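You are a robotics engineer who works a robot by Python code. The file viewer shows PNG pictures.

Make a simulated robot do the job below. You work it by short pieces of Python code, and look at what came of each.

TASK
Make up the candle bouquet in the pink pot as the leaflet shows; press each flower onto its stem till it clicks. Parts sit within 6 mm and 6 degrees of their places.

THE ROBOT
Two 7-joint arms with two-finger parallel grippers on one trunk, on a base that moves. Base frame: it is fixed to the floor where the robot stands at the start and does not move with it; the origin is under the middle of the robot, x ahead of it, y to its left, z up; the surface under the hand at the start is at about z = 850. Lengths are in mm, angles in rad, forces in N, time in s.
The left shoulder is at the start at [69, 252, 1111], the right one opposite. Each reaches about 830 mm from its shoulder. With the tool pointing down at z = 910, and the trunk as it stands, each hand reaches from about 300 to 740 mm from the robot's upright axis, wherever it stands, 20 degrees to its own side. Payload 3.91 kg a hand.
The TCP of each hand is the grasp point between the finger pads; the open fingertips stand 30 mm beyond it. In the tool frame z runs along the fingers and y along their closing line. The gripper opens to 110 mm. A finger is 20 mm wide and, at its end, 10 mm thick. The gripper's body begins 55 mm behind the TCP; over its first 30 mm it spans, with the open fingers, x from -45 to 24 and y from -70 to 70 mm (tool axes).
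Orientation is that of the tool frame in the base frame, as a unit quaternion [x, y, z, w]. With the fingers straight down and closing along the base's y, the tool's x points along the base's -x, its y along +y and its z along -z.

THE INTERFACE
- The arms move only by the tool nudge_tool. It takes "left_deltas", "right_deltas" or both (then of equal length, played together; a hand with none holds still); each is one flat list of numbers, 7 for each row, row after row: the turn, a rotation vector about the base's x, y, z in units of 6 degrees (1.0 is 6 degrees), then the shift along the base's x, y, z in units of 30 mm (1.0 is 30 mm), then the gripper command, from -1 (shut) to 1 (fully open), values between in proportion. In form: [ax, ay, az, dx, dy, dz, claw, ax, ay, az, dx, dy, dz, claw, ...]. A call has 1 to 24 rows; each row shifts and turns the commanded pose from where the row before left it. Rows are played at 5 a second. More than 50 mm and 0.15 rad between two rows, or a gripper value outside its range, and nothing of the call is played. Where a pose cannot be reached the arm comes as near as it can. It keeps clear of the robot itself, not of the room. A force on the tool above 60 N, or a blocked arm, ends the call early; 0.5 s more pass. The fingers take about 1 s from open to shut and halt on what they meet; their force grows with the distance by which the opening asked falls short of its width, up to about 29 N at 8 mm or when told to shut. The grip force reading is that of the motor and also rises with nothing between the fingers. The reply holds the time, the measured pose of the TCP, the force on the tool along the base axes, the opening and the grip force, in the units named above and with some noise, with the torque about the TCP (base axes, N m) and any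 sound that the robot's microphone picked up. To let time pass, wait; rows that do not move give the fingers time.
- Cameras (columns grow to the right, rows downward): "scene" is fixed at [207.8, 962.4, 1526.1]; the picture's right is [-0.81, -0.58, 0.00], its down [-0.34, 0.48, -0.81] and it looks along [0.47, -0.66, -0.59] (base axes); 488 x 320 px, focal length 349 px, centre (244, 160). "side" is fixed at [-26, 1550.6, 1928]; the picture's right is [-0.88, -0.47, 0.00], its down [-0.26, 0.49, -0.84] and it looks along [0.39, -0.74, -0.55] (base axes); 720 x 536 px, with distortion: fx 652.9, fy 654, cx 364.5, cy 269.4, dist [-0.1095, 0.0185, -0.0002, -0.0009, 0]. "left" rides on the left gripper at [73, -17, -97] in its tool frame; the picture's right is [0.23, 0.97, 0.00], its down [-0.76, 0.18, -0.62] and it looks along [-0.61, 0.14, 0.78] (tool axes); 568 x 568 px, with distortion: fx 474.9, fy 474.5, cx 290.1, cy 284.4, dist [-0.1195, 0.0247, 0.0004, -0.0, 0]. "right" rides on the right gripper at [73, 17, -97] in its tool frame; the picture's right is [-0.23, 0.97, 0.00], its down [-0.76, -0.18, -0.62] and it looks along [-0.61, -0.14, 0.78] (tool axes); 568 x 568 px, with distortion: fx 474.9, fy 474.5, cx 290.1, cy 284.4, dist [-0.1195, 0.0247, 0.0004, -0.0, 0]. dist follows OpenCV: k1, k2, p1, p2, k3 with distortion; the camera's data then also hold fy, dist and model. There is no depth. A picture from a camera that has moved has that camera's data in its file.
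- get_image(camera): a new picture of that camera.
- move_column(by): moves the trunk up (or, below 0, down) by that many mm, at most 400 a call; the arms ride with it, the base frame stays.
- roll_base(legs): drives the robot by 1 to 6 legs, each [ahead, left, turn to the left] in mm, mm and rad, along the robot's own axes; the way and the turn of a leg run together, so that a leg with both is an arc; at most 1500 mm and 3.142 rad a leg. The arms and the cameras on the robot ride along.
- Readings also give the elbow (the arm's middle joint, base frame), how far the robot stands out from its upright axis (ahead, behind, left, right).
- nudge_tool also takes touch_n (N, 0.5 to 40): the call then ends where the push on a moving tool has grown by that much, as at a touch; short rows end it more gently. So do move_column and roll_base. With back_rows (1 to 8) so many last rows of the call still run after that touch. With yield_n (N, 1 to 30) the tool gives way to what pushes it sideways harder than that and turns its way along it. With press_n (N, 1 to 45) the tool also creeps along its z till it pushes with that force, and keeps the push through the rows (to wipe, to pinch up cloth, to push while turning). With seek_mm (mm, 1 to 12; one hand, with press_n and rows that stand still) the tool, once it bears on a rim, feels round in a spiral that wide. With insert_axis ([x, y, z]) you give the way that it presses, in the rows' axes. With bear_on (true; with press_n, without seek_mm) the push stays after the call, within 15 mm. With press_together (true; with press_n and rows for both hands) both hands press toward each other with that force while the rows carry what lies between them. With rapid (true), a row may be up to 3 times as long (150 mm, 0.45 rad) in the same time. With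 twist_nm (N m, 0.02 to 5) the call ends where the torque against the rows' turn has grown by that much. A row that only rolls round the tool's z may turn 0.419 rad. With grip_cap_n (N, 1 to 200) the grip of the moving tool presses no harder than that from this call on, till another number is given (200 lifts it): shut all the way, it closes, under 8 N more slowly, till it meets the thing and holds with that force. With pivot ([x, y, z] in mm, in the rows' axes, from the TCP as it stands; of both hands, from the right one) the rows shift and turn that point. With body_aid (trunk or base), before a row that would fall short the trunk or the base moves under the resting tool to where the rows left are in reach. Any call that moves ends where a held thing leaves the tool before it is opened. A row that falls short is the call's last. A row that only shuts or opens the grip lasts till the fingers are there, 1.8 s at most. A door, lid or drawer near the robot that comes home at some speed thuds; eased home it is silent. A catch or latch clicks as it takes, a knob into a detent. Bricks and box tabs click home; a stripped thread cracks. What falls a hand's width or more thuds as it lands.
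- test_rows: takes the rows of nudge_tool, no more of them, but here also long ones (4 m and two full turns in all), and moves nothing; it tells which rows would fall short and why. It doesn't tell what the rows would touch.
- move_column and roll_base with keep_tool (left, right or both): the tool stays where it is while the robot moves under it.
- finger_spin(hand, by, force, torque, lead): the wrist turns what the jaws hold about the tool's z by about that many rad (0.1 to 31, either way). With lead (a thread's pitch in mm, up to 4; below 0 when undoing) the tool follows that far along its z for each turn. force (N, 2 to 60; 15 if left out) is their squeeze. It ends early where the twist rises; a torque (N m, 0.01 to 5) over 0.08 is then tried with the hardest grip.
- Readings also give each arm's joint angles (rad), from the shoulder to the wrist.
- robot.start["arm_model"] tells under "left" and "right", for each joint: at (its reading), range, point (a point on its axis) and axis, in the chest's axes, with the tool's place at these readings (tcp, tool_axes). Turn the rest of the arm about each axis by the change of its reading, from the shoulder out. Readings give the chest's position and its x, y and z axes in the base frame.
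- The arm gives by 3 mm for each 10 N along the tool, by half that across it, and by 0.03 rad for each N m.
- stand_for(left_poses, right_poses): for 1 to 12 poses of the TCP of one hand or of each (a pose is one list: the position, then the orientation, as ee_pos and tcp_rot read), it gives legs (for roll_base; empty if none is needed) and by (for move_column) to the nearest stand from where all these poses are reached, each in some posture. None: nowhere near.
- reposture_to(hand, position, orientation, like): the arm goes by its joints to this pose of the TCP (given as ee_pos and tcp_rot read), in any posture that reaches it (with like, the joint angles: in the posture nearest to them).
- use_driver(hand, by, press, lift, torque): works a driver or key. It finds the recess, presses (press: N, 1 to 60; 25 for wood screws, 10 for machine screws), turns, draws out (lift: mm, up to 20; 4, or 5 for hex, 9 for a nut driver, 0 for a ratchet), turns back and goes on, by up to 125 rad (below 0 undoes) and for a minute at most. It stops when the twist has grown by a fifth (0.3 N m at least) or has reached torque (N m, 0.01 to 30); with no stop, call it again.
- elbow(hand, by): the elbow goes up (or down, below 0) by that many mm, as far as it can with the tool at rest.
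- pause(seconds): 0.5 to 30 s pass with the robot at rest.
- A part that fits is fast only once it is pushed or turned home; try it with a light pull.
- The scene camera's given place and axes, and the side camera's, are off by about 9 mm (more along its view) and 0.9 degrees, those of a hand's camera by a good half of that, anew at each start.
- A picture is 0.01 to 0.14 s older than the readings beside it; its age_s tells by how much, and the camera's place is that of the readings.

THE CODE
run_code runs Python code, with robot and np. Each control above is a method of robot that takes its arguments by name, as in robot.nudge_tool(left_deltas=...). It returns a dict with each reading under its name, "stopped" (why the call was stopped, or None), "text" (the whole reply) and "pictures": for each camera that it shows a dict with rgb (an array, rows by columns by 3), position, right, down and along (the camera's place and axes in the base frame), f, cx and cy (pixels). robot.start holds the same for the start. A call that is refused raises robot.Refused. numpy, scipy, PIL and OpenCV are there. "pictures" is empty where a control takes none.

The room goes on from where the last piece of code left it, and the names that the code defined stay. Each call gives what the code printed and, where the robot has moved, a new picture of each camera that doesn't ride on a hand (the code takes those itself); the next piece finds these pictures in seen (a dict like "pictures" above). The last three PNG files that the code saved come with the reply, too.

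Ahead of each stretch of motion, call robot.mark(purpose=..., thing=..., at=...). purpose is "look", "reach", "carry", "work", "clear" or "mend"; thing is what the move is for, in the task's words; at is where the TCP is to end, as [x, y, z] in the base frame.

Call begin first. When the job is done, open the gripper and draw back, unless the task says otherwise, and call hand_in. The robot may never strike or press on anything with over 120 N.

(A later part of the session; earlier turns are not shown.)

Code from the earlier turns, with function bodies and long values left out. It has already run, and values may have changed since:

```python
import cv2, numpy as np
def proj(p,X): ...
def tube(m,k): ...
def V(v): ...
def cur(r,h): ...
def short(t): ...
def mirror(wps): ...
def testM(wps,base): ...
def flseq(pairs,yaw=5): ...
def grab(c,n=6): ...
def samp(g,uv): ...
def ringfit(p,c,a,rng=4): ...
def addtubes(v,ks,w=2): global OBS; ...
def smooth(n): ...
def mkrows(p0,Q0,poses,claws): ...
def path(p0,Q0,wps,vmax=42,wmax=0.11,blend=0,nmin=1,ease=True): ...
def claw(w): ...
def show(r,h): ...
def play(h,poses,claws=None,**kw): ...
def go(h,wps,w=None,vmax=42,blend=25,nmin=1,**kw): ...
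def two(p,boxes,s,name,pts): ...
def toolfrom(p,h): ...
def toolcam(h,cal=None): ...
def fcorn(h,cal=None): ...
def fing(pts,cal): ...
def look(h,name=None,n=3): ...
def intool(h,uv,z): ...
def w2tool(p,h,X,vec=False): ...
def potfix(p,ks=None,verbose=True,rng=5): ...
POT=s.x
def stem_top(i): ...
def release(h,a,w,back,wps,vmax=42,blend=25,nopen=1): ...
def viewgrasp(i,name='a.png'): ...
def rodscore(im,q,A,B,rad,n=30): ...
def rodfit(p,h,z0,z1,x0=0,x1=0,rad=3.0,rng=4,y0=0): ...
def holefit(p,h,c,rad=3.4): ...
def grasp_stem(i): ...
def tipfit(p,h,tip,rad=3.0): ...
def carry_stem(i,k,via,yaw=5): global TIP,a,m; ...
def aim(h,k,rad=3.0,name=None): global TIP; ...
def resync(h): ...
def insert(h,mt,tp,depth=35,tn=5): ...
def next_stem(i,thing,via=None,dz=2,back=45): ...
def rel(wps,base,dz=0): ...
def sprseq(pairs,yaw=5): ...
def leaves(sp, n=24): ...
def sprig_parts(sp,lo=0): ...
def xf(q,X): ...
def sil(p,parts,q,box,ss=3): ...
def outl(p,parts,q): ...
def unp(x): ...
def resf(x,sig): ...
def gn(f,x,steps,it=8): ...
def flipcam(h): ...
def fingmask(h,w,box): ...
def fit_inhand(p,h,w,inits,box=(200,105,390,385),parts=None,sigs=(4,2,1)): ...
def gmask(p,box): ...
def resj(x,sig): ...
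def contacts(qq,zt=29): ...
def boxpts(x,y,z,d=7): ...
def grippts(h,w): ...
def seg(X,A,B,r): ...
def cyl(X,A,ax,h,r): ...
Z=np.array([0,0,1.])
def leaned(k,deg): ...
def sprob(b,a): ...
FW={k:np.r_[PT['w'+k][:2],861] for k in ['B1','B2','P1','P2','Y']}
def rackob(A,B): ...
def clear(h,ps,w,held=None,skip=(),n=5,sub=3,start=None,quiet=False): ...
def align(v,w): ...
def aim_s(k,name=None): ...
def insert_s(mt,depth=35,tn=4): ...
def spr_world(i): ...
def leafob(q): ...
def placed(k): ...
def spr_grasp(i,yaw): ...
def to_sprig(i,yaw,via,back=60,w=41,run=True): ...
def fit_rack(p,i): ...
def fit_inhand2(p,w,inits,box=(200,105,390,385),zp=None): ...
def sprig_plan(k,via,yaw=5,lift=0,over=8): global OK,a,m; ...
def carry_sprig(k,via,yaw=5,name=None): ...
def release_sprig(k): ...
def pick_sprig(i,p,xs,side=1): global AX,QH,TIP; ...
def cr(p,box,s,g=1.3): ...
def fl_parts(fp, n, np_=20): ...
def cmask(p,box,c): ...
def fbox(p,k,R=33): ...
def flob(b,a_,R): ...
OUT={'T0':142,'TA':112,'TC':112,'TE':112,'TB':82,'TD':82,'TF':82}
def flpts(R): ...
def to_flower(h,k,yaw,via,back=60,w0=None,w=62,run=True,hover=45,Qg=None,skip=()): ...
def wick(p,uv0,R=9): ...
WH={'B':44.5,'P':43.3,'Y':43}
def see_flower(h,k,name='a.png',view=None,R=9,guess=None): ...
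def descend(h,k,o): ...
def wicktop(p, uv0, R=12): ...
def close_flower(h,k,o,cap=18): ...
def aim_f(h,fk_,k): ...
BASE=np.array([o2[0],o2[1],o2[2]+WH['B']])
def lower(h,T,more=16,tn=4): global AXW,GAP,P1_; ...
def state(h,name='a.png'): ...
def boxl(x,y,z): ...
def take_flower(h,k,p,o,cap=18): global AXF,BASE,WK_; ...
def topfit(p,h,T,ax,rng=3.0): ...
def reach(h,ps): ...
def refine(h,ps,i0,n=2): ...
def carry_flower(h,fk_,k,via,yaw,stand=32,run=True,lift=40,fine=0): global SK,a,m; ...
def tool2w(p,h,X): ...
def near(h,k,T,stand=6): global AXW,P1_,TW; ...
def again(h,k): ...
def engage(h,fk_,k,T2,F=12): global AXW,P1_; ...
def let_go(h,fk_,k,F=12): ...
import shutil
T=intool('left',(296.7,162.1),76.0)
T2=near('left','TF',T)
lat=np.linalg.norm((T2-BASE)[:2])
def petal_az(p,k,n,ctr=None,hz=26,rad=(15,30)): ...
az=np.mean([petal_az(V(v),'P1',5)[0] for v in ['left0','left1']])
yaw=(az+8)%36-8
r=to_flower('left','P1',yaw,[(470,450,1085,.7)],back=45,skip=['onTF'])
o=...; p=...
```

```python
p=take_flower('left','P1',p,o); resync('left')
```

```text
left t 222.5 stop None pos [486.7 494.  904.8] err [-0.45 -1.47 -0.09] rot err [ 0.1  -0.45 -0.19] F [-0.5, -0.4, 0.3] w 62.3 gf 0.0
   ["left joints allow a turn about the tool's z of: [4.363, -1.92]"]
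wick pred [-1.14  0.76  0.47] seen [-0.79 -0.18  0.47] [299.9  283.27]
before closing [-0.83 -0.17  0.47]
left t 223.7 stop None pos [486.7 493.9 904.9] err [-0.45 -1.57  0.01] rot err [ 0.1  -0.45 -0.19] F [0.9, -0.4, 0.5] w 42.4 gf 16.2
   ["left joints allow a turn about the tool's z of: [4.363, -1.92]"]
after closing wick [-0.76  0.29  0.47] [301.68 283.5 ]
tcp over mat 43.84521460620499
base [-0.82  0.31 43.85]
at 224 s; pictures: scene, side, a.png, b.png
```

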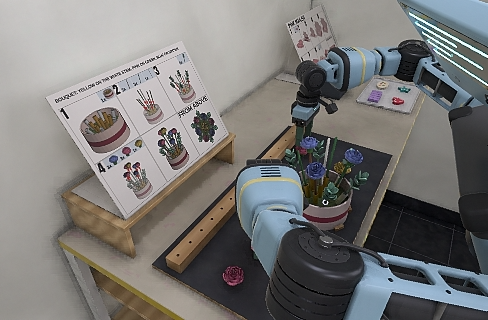

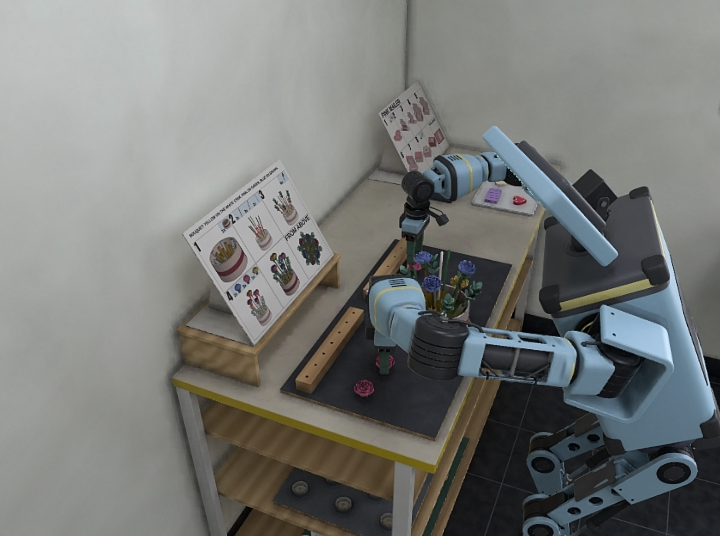

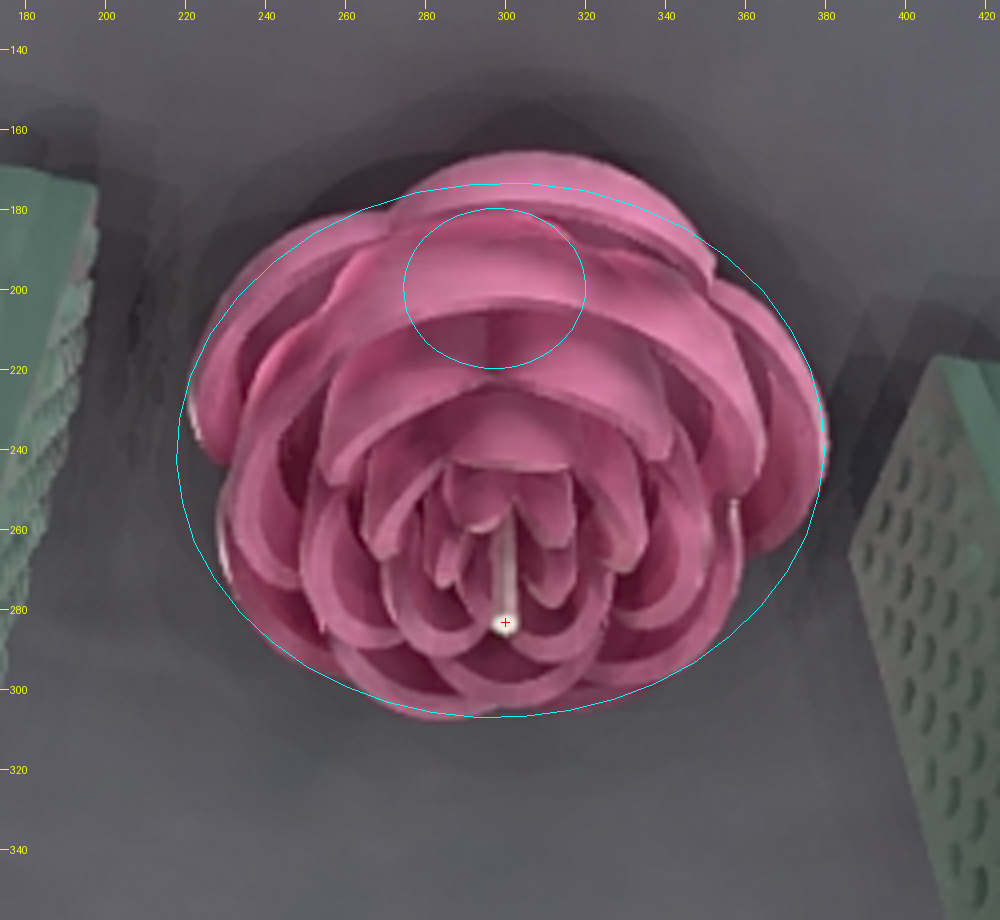

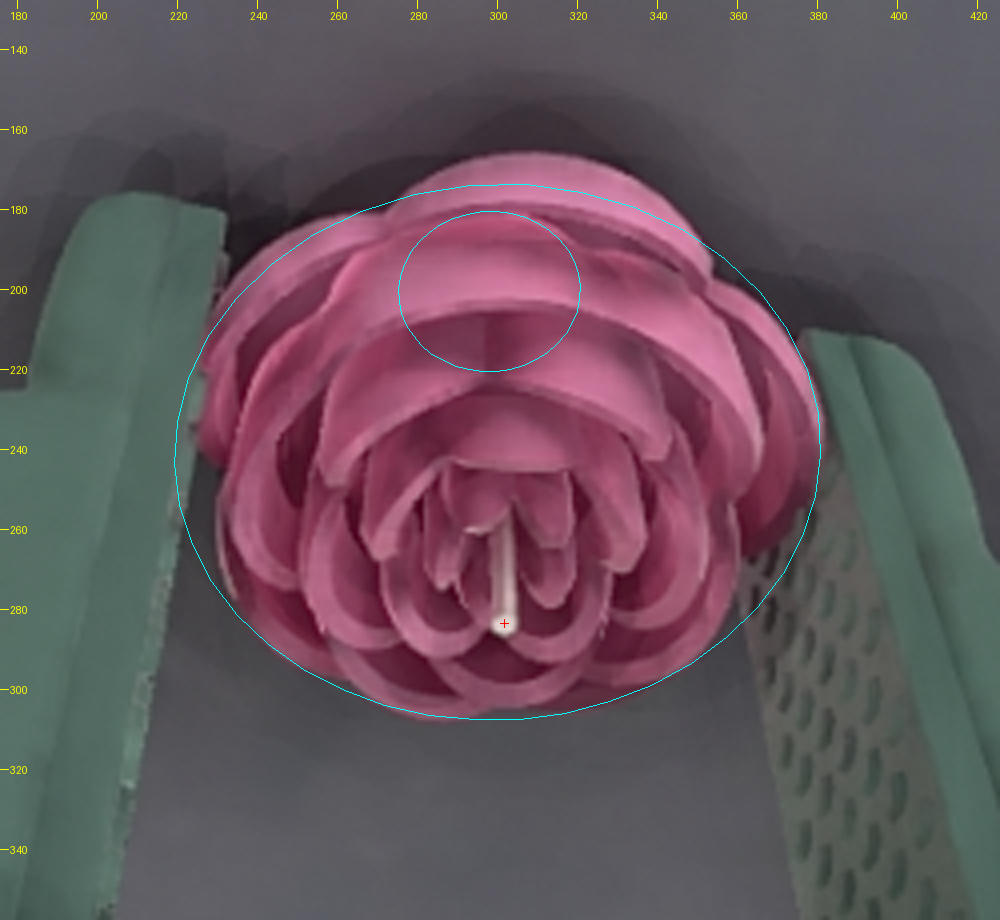

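```python
for yaw in (25,40,55):
    print('yaw',yaw)
    carry_flower('left','P1','TA',[(455,455,1040,0.3),(400,385,1098,0.75)],yaw,stand=33,run=False)
```

```text
yaw 25
clear [('body-spTe', 32.6, 3), ('held-stemTA', 32.8, 12), ('back-spTe', 40.2, 2), ('finger-fP2', 43.1, 0)]
clear [('finger-onTB', 12.1, 0), ('finger-spTf', 24.2, 0), ('held-onTB', 27.4, 0)]
reach 14 every row is in reach
yaw 40
clear [('held-stemTA', 32.8, 13), ('body-spTe', 33.1, 3), ('back-spTe', 40.3, 2), ('finger-fP2', 43.1, 0)]
clear [('finger-onTB', 15.1, 0), ('finger-spTf', 26.8, 0), ('held-onTF', 27.5, 0)]
reach 15 every row is in reach
yaw 55
clear [('held-stemTA', 32.8, 13), ('body-spTe', 33.5, 3), ('back-spTe', 40.3, 2), ('finger-fP2', 43.1, 0)]
clear [('finger-onTB', 21.6, 0), ('held-onTF', 27.4, 0), ('held-onTB', 27.5, 0)]
reach 15 every row is in reach
at 224 s; pictures: scene, side
```

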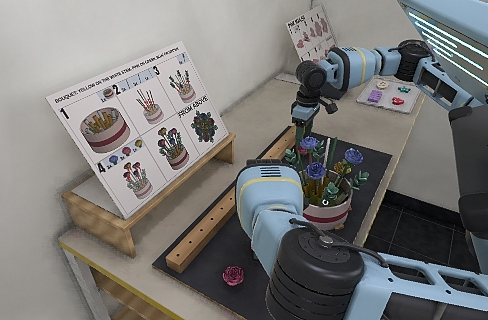

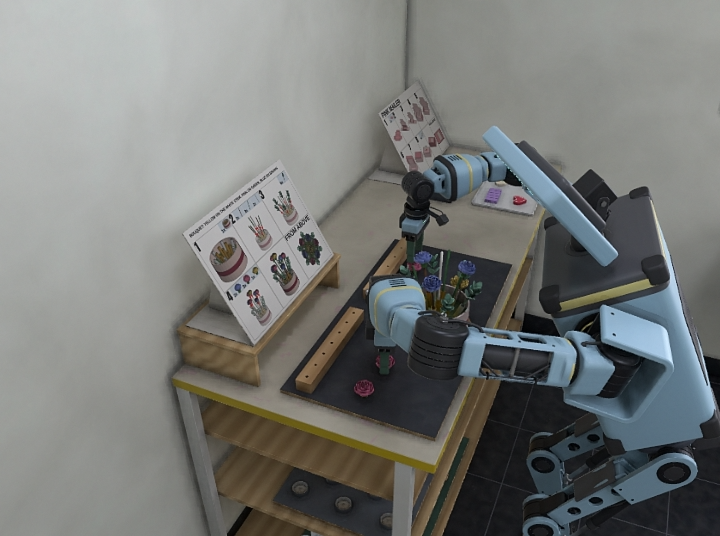

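```python
if carry_flower('left','P1','TA',[(455,455,1040,0.3),(400,385,1098,0.75)],35,stand=33):
    T,sa=aim_f('left','P1','TA')
```

```text
clear [('held-stemTA', 32.8, 12), ('body-spTe', 32.9, 3), ('back-spTe', 40.2, 2), ('finger-fP2', 43.1, 0)]
clear [('finger-onTB', 13.7, 0), ('finger-spTf', 25.7, 0), ('held-onTF', 27.4, 0)]
reach 14 every row is in reach
left t 226.7 stop None pos [ 360.3  318.8 1129.6] err [-0.24  0.61  1.27] rot err [ 0.27 -0.23 -0.17] F [-0.3, 0.8, 1.0] w 42.4 gf 16.0
   ["left joints allow a turn about the tool's z of: [5.061, -1.047]"]
pot shift [-1.4   1.76  0.45] [('T0', 79, [0.1, -0.0]), ('TA', 136, [0.0, 0.1]), ('TB', 60, [0.7, 0.3]), ('TD', 78, [0.0, -0.1]), ('TE', 77, [-0.2, -0.1]), ('TF', 66, [0.0, 0.1]), ('Tc', 64, [-0.1, -0.4]), ('Te', 71, [-0.2, -0.1]), ('Tf', 102, [0.0, 0.0])]
wick now [-0.79  0.26  0.55] was [-0.82  0.31  0.55]
top pred [ 0.22  0.65 77.1 ] seen [-2.07  1.74 77.11] 26 stem axis deg [ 1.33 -0.69] base [-0.82  0.31 43.85]
at 227 s; pictures: scene, side, a.png, b.png
```

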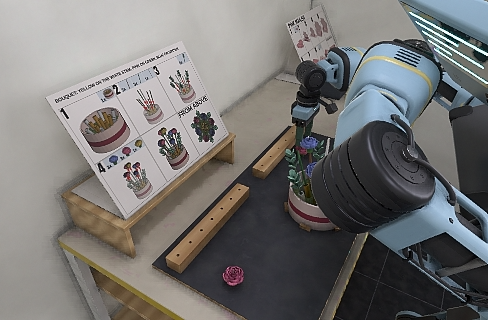

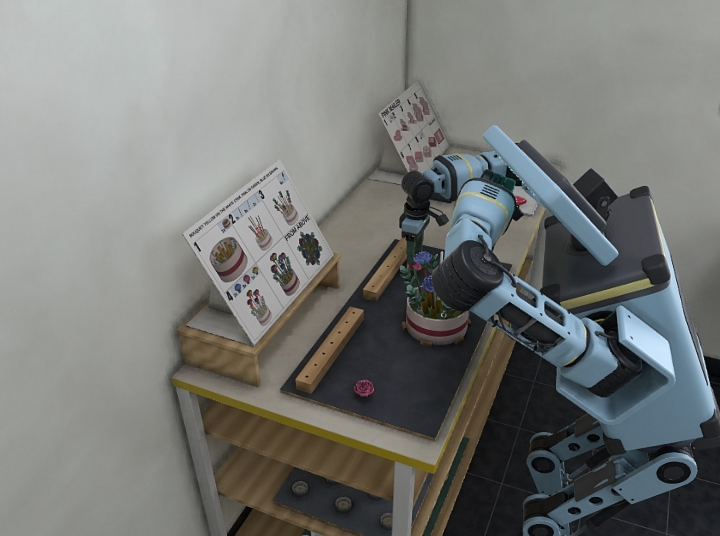

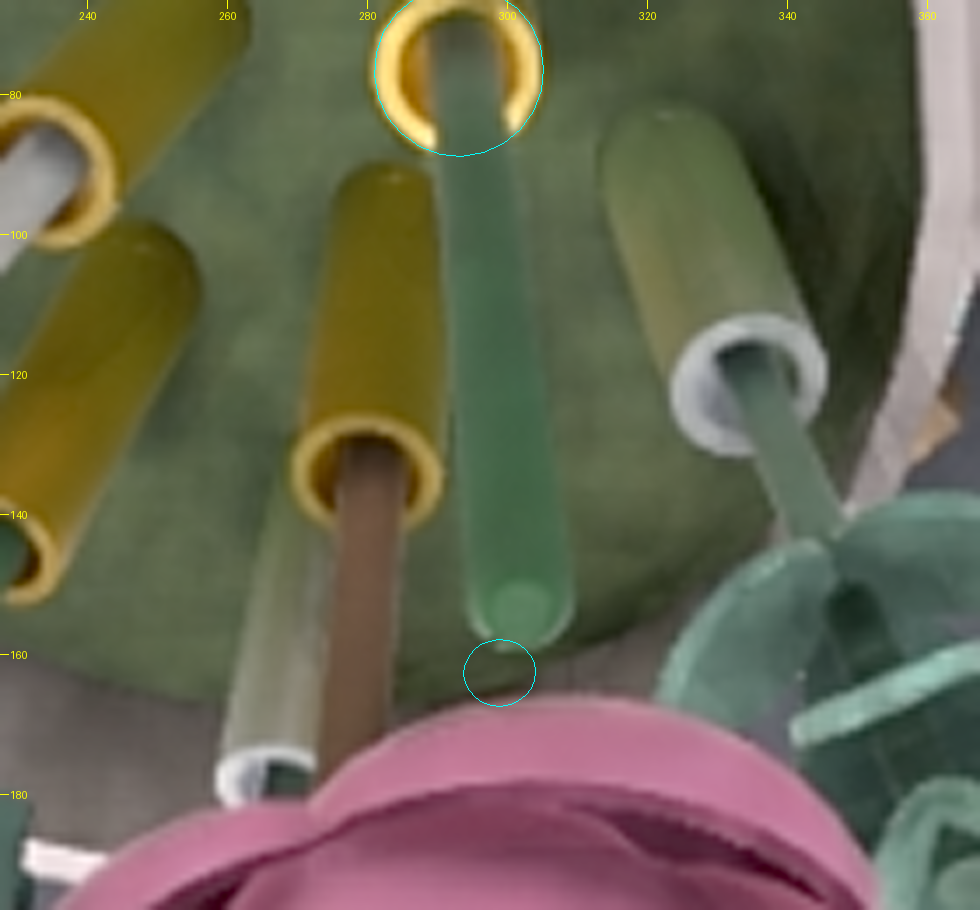

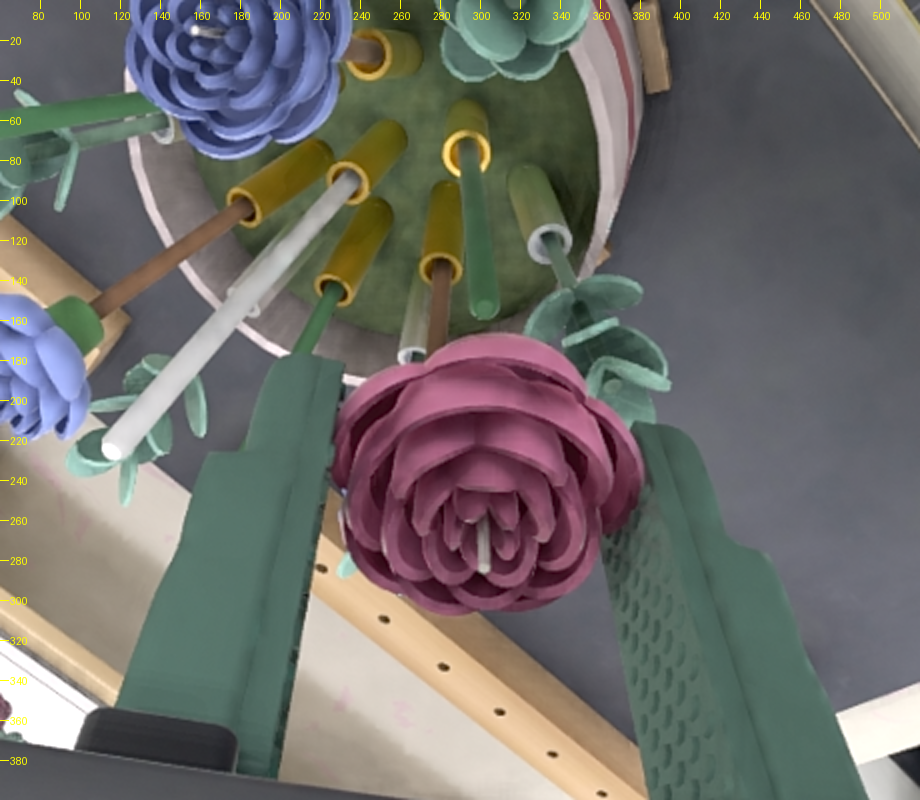

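```python
T=intool('left',(301.9,154.2),77.1); print(T)
resync('left'); T2=near('left','TA',T)
if np.linalg.norm((T2-BASE)[:2])<3.5:
    shutil.copy('a.png','b.png'); snap=engage('left','P1','TA',T2)
```

```text
[ 1.63  2.   77.1 ]
top in pot frame [ 378.04  310.2  1053.92] nominal [ 379.91  309.93 1054.42]
lat [2.45 1.69 0.  ] gap 33.254785393795004
left t 227.8 stop None pos [ 363.3  314.3 1100.9] err [-0.67 -1.87 -1.57] rot err [ 0.14 -0.17 -0.3 ] F [-0.4, 0.0, 0.0] w 42.4 gf 15.6
   ["left joints allow a turn about the tool's z of: [5.061, -1.047]"]
pot shift [0.83 0.61 0.4 ] [('T0', 81, [0.1, 0.1]), ('TA', 121, [0.1, 0.1]), ('TB', 63, [-0.5, -0.2]), ('TD', 77, [0.0, 0.1]), ('TE', 84, [0.1, 0.0]), ('TF', 60, [-0.1, -0.0]), ('Tf', 104, [-0.0, -0.1])]
now top [-2.46  0.17 49.67] lat [-1.64 -0.14  0.  ] gap 5.822359501650851 stem axis [-0.58 -0.78]
left t 228.9 stop None pos [ 368.5  314.  1094.3] err [ 0.97 -0.57  0.68] rot err [ 0.06 -0.12  0.08] F [-0.5, 0.2, -0.8] w 42.4 gf 16.3
   ["left joints allow a turn about the tool's z of: [5.061, -1.047]"]
left t 230.7 stop None pos [ 371.8  312.9 1084.1] err [ 4.27 -1.67 -9.52] rot err [ 0.02 -0.37  0.09] F [-2.5, 1.4, 11.3] w 42.4 gf 16.8
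   ["left joints allow a turn about the tool's z of: [5.061, -1.047]", 'heard: snap']
engaged 12.521709377918816 wick [-0.56  0.24  0.55] was [-0.82  0.31  0.55] [301.66 282.69] M [0.02, -0.02, -0.02]
mouth [ -1.14   0.65 142.94] socket depth 12.908608093572042 snap True
at 231 s; pictures: scene, side, b.png, a.png
```

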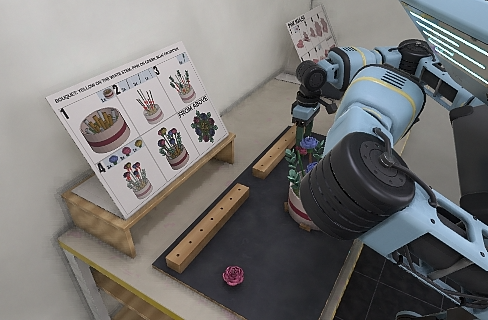

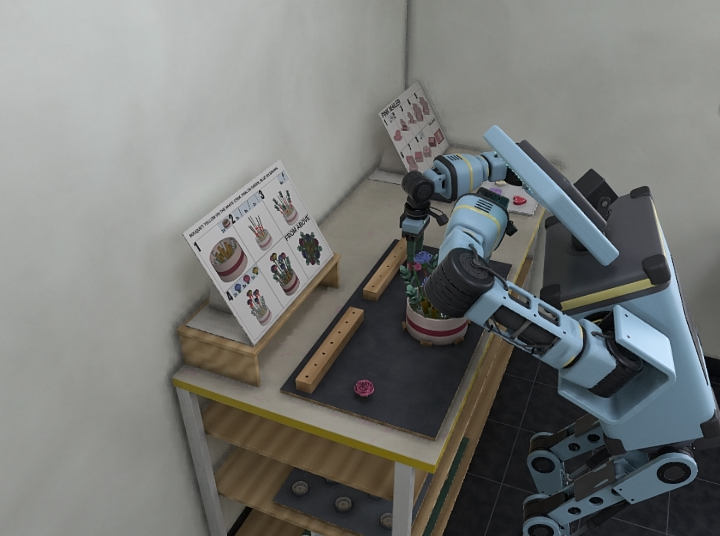

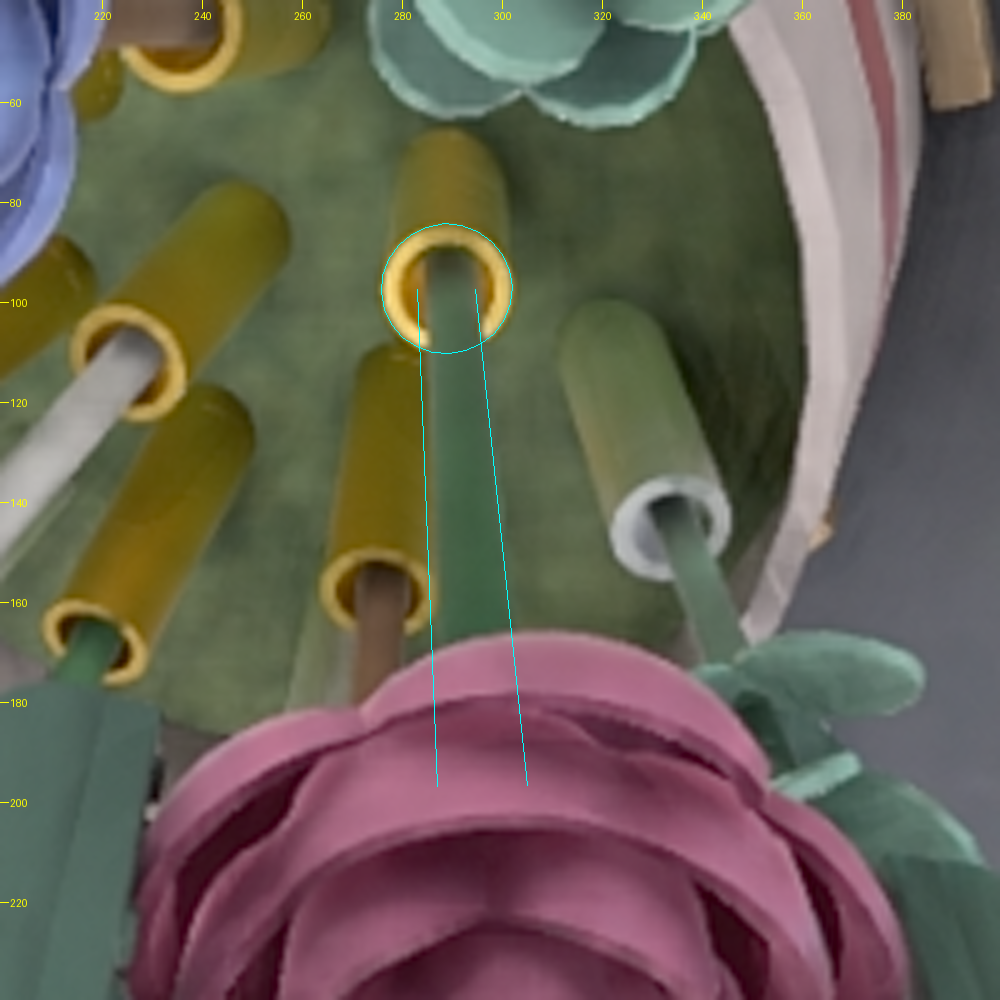

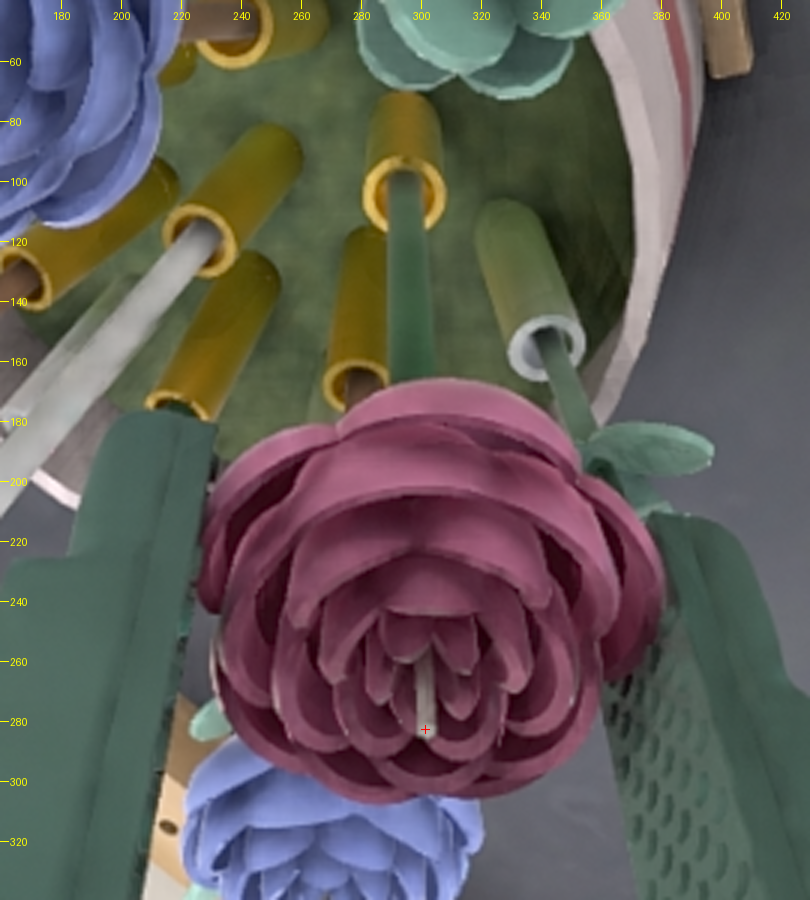

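```python
let_go('left','P1','TA'); resync('left')
to_flower('left','P2',6,[(385,420,1128,0.3),(465,560,1050,0.8)],back=45,w=62,skip=['onTA'],run=False)
```

```text
left t 231.4 stop None pos [ 371.8  314.  1084.1] err [0.  1.1 0. ] rot err [-0.17 -0.18  0.17] F [-0.2, -0.6, -0.1] w 54.5 gf 0.1
   ["left joints allow a turn about the tool's z of: [5.061, -1.047]"]
after release wick [0.59 1.64 0.55] was [-0.82  0.31  0.55]
clear [('finger-onTB', 20.2, 0), ('finger-stemTA', 24.8, 0), ('finger-spTf', 32.1, 0)]
clear [('finger-fP2', 23.0, 9), ('finger-onTA', 24.0, 0), ('finger-onTF', 55.0, 0)]
clear [('finger-fP2', 7.1, 0), ('body-fP2', 54.0, 0), ('back-fP2', 84.0, 0)]
reach 14 every row is in reach
at 231 s; pictures: scene, side, c.png
```

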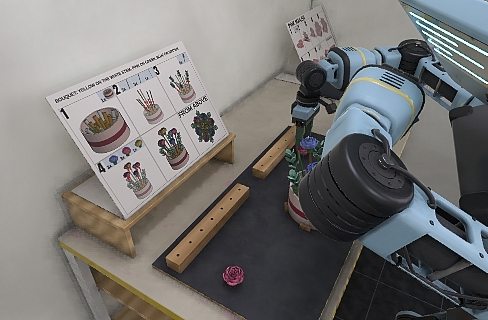

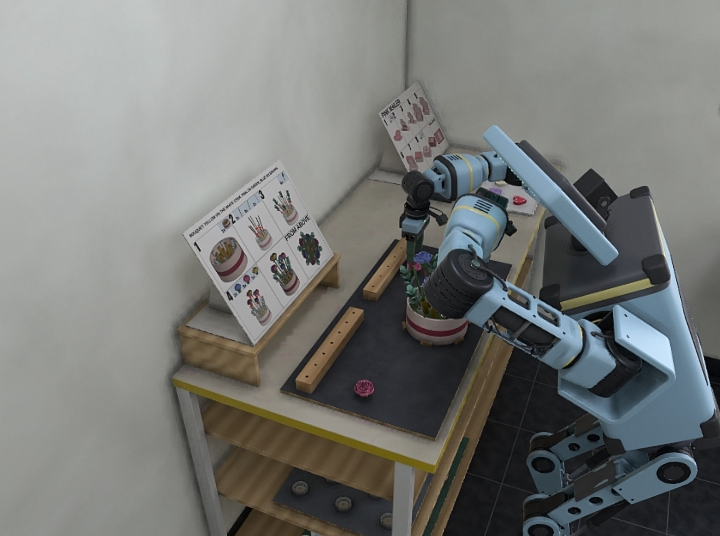

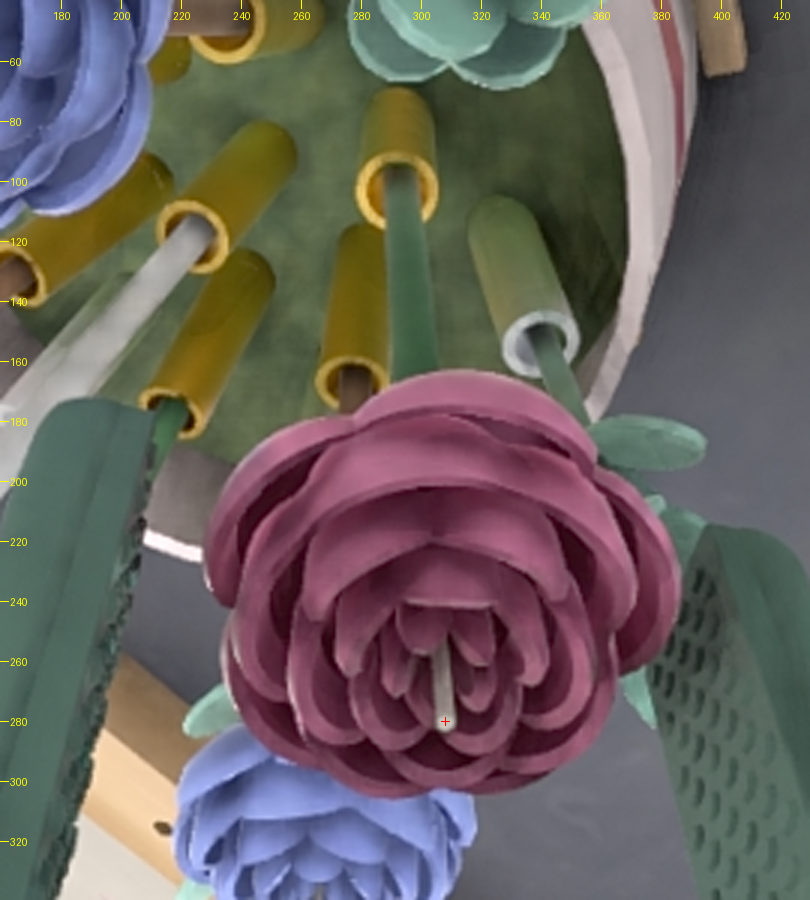

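```python
r=to_flower('left','P2',6,[(385,420,1128,0.3),(465,560,1050,0.8)],back=45,w=62,skip=['onTA'])
if r: p,o=see_flower('left','P2'); print(petal_az(p,'P2',5))
```

```text
clear [('finger-onTB', 20.2, 0), ('finger-stemTA', 24.8, 0), ('finger-spTf', 32.1, 0)]
clear [('finger-fP2', 23.0, 9), ('finger-onTA', 24.0, 0), ('finger-onTF', 55.0, 0)]
clear [('finger-fP2', 7.1, 0), ('body-fP2', 54.0, 0), ('back-fP2', 84.0, 0)]
reach 14 every row is in reach
left t 234.4 stop None pos [487.6 597.5 950. ] err [-0.23 -0.46  0.  ] rot err [-0.34 -0.13  0.07] F [0.4, -0.3, 0.3] w 62.5 gf 0.0
   ["left joints allow a turn about the tool's z of: [3.665, -2.094]"]
wick pred [-0.31  0.72 45.93] seen [-2.75  0.22 45.93] [296.33 202.94]
(np.float64(43.09881724189175), np.float64(1.1677601358088479), np.float64(22.68008810695045))
at 234 s; pictures: scene, side, a.png
```

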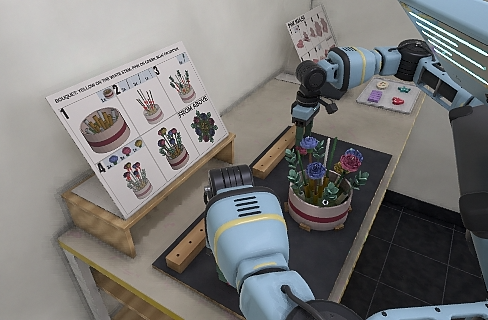

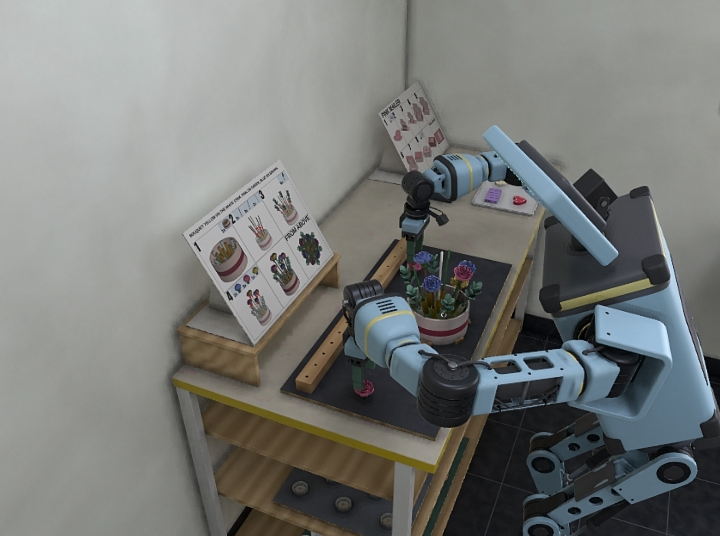

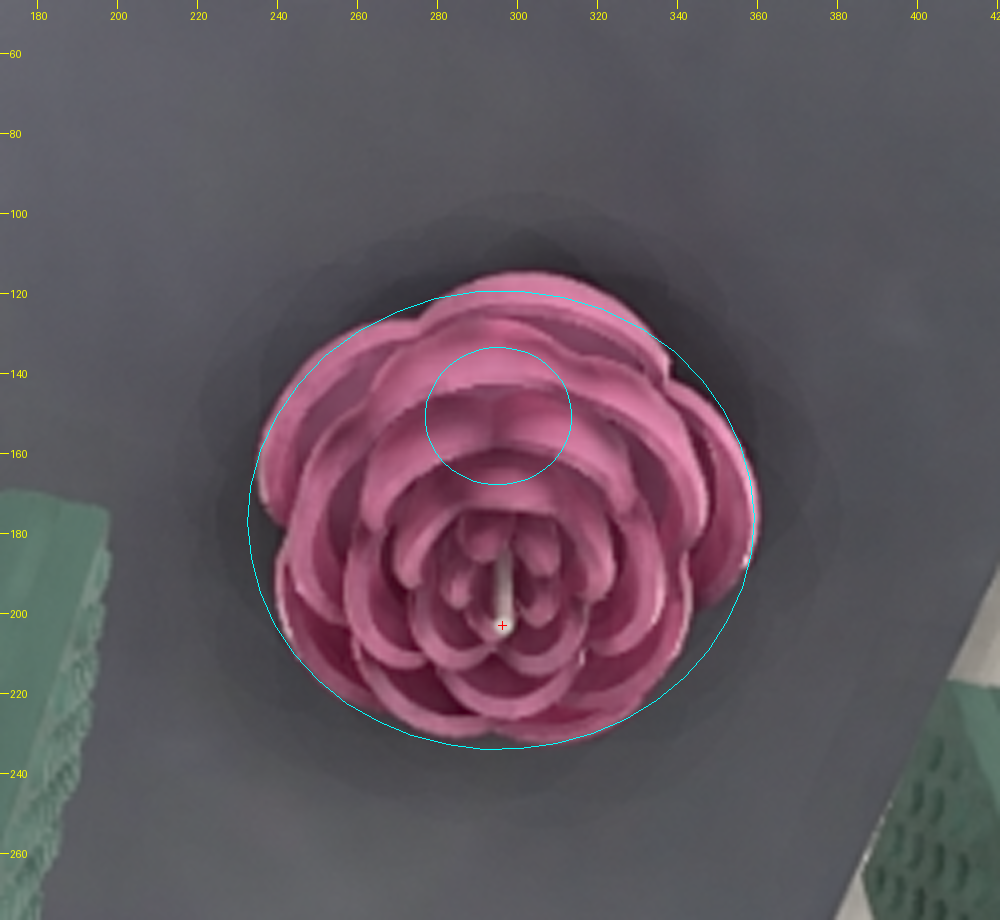

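```python
p=take_flower('left','P2',p,o); resync('left')
for yaw in (6,-10,-25):
    print('yaw',yaw)
    carry_flower('left','P2','TE',[(495,540,1020,0.3),(508,410,1098,0.8)],yaw,stand=33,run=False)
```

```text
left t 235.8 stop None pos [489.6 597.7 903.9] err [-0.66 -0.37 -0.99] rot err [-0.45 -0.14  0.19] F [0.9, -1.1, 0.4] w 62.5 gf 0.1
   ["left joints allow a turn about the tool's z of: [3.665, -2.094]"]
wick pred [ 2.3   1.08 -0.13] seen [ 0.51  0.2  -0.13] [302.58 281.15]
before closing [ 0.25  0.21 -0.13]
left t 237.0 stop None pos [491.1 595.7 904.6] err [ 0.84 -2.37 -0.29] rot err [-0.01  0.11  0.19] F [0.1, -0.8, -0.2] w 43.4 gf 16.9
   ["left joints allow a turn about the tool's z of: [3.665, -2.094]"]
after closing wick [ 1.1   0.25 -0.13] [303.33 279.4 ]
tcp over mat 43.743769754779464
base [ 0.66  0.38 43.74]
yaw 6
clear [('held-stemTE', 32.8, 13), ('finger-stemTE', 50.7, 13), ('finger-onTD', 56.8, 13), ('held-onTD', 57.0, 13)]
clear [('finger-onTD', 12.7, 0), ('finger-spTe', 23.9, 0), ('finger-onTF', 27.0, 0)]
reach 15 every row is in reach
yaw -10
clear [('held-stemTE', 32.8, 13), ('finger-stemTE', 50.7, 13), ('finger-stemT0', 56.0, 13), ('finger-onTD', 56.3, 13)]
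clear [('finger-onTD', 11.9, 0), ('finger-spTe', 23.8, 0), ('held-onTD', 27.6, 0)]
reach 15 every row is in reach
yaw -25
clear [('held-stemTE', 32.8, 13), ('finger-stemTE', 50.7, 13), ('finger-stemT0', 51.5, 13), ('finger-onTD', 56.9, 13)]
clear [('finger-onTD', 13.4, 0), ('finger-spTe', 25.3, 0), ('held-onTF', 27.4, 0)]
reach 15 every row is in reach
at 237 s; pictures: scene, side, a.png, b.png
```

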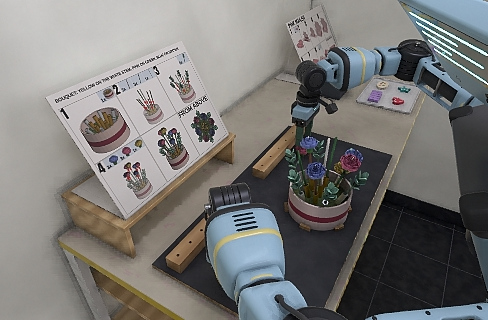

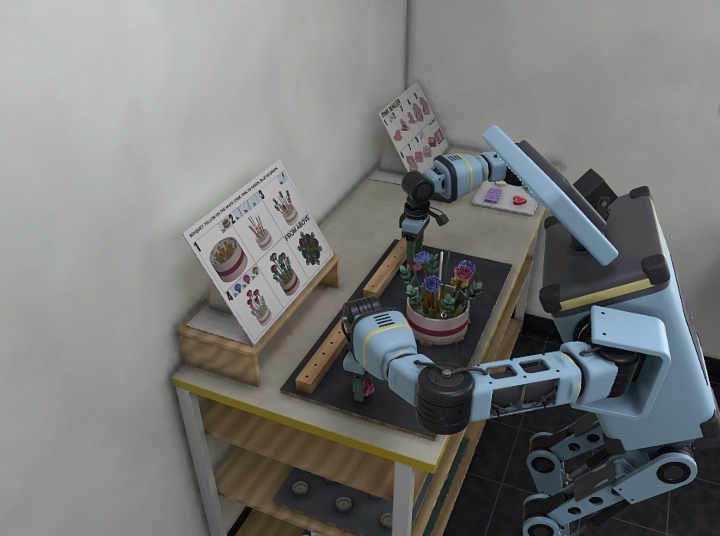

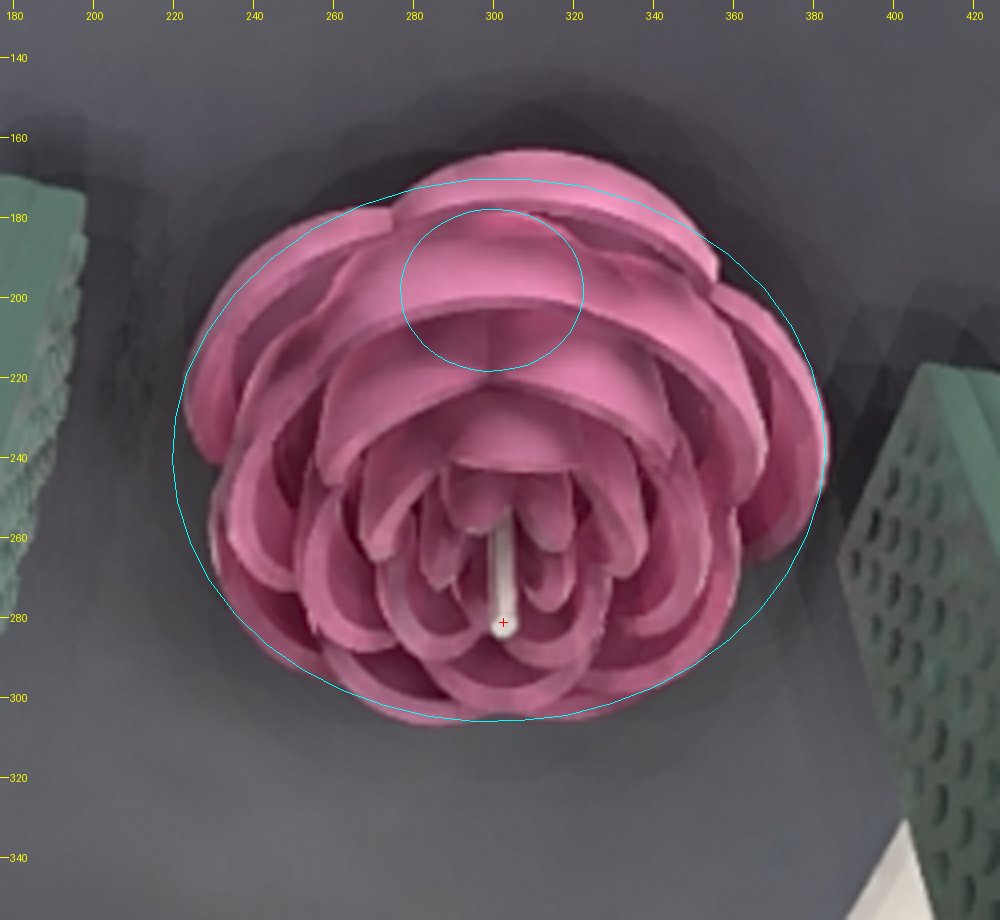

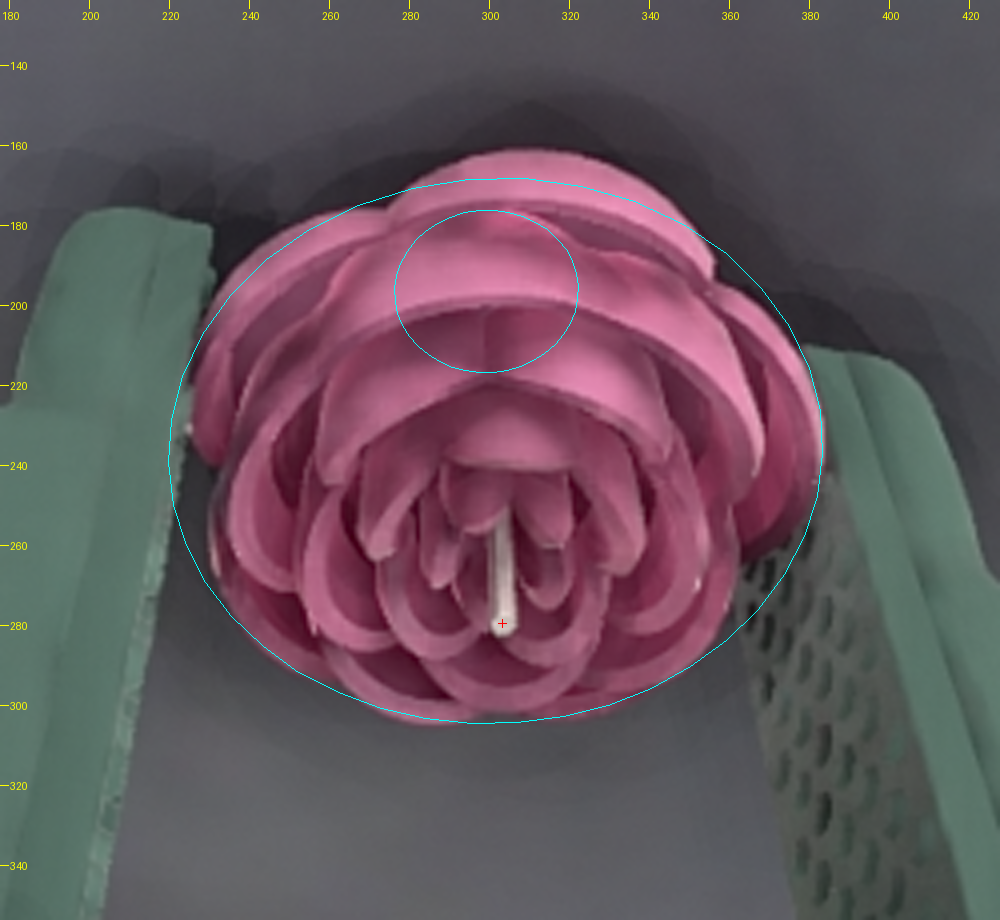

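```python
if carry_flower('left','P2','TE',[(495,540,1020,0.3),(508,410,1098,0.8)],6,stand=33):
    T,sa=aim_f('left','P2','TE')
```

```text
clear [('held-stemTE', 32.8, 13), ('finger-stemTE', 50.7, 13), ('finger-onTD', 56.8, 13), ('held-onTD', 57.0, 13)]
clear [('finger-onTD', 12.7, 0), ('finger-spTe', 23.9, 0), ('finger-onTF', 27.0, 0)]
reach 15 every row is in reach
left t 240.3 stop None pos [ 516.3  332.2 1128.1] err [-0.93  1.18 -0.06] rot err [-0.12  0.12  0.14] F [-0.9, -0.9, -0.6] w 43.4 gf 16.7
   ["left joints allow a turn about the tool's z of: [3.84, -2.269]"]
pot shift [-0.36  0.37  1.65] [('TD', 62, [-0.1, -0.4]), ('TE', 104, [-0.0, 0.2]), ('Tc', 57, [0.1, -0.2]), ('Td', 137, [0.1, 0.1]), ('Te', 128, [-0.1, 0.1])]
wick now [0.67 0.38 0.44] was [0.66 0.38 0.44]
top pred [ 0.14 -1.28 75.92] seen [-0.71 -0.14 75.92] 70 stem axis deg [ 0.43 -0.28] base [ 0.66  0.38 43.74]
at 240 s; pictures: scene, side, a.png, b.png
```

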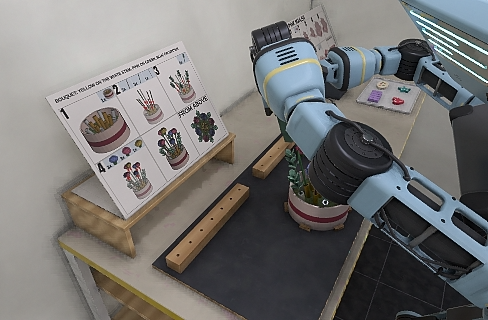

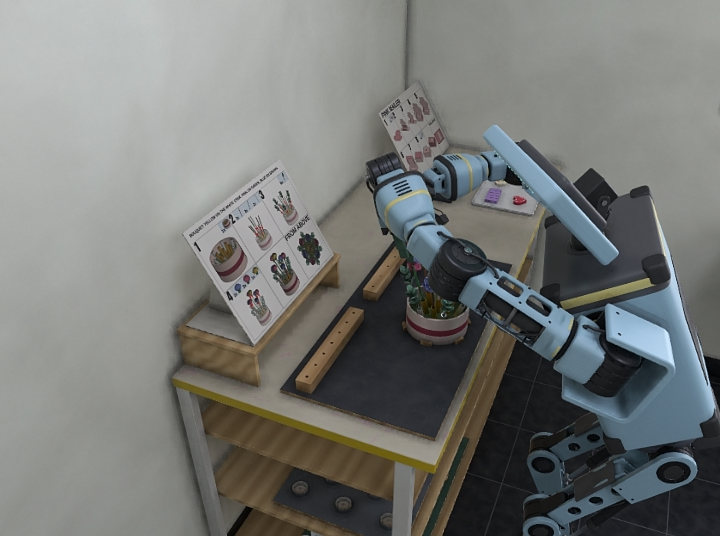

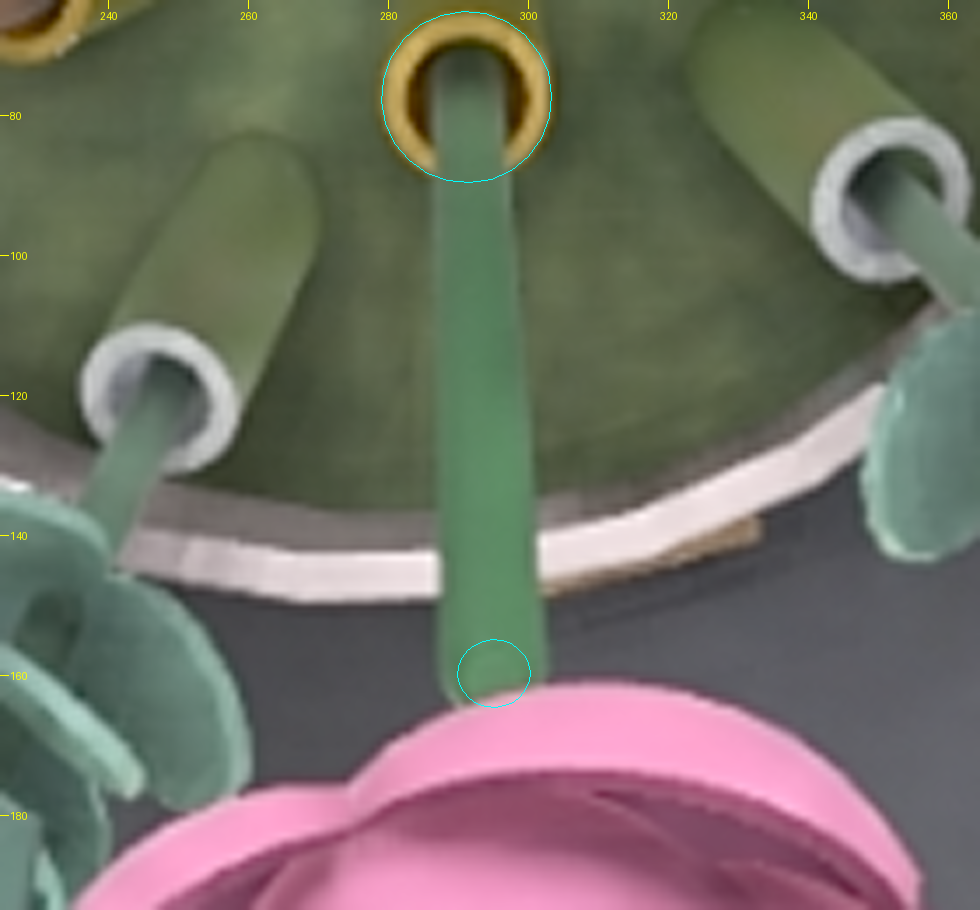

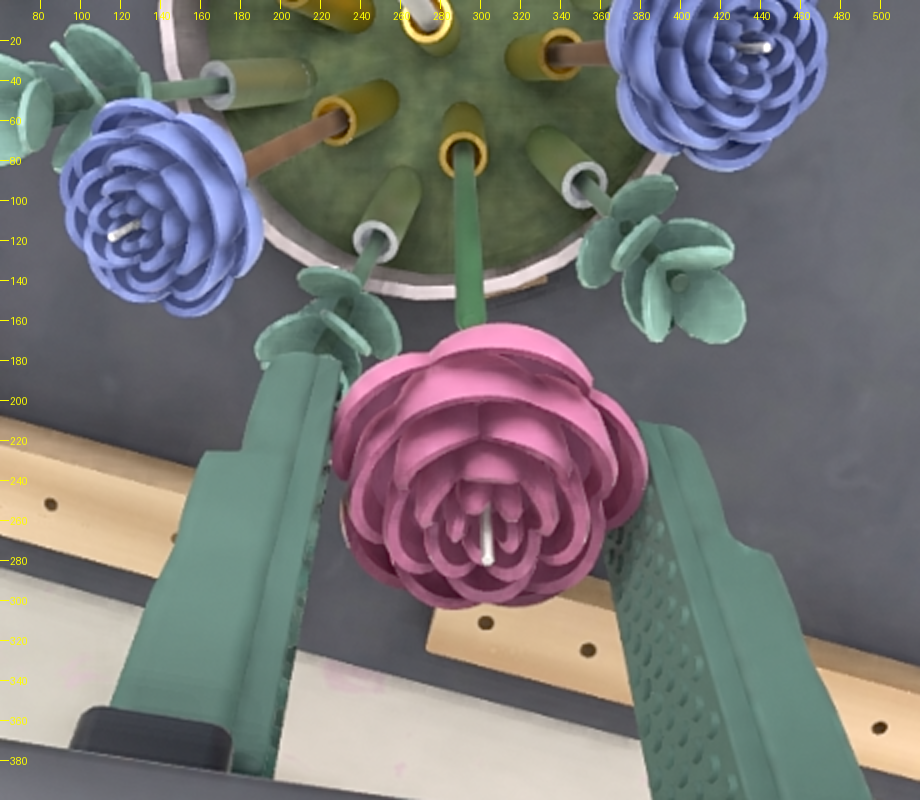

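```python
T=intool('left',(295.1,160.2),75.92); print(T)
resync('left'); T2=near('left','TE',T)
if np.linalg.norm((T2-BASE)[:2])<3.5:
    shutil.copy('a.png','b.png'); snap=engage('left','P2','TE',T2)
```

```text
[-0.85 -0.12 75.92]
top in pot frame [ 500.17  320.72 1054.03] nominal [ 499.35  319.49 1054.42]
lat [-1.52 -0.5   0.  ] gap 32.17623024522055
left t 241.4 stop None pos [ 512.8  328.4 1102.2] err [ 1.02  0.08 -0.8 ] rot err [-0.23  0.11  0.15] F [0.4, 0.9, 0.4] w 43.4 gf 16.0
   ["left joints allow a turn about the tool's z of: [4.014, -2.269]"]
pot shift [-0.76  0.62  0.97] [('TD', 62, [-0.2, -0.4]), ('TE', 104, [0.2, 0.1]), ('TF', 59, [-0.2, 0.1]), ('Td', 141, [0.1, -0.1]), ('Te', 143, [0.1, 0.1])]
now top [ 0.84  0.18 49.87] lat [ 0.18 -0.19  0.  ] gap 6.127428196795449 stem axis [ 0.36 -0.29]
left t 242.6 stop None pos [ 508.4  324.7 1094.2] err [-1.59 -2.32 -0.1 ] rot err [ 0.44 -0.09  0.04] F [-0.5, 0.2, 2.0] w 43.4 gf 16.8
   ["left joints allow a turn about the tool's z of: [4.014, -2.269]"]
left t 244.6 stop None pos [ 506.8  323.8 1086.7] err [-3.19 -3.22 -7.6 ] rot err [ 0.44 -0.09  0.04] F [-0.5, 0.6, 0.9] w 42.7 gf 16.3
   ["left joints allow a turn about the tool's z of: [4.014, -2.094]"]
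engaged 11.390624863033198 wick [ 5.95 -0.26  0.44] was [0.66 0.38 0.44] [305.94 262.77] M [0.0, 0.08, -0.01]
mouth [  1.06  -0.48 145.85] socket depth 9.88933886554807 snap False
at 245 s; pictures: scene, side, b.png, a.png
```

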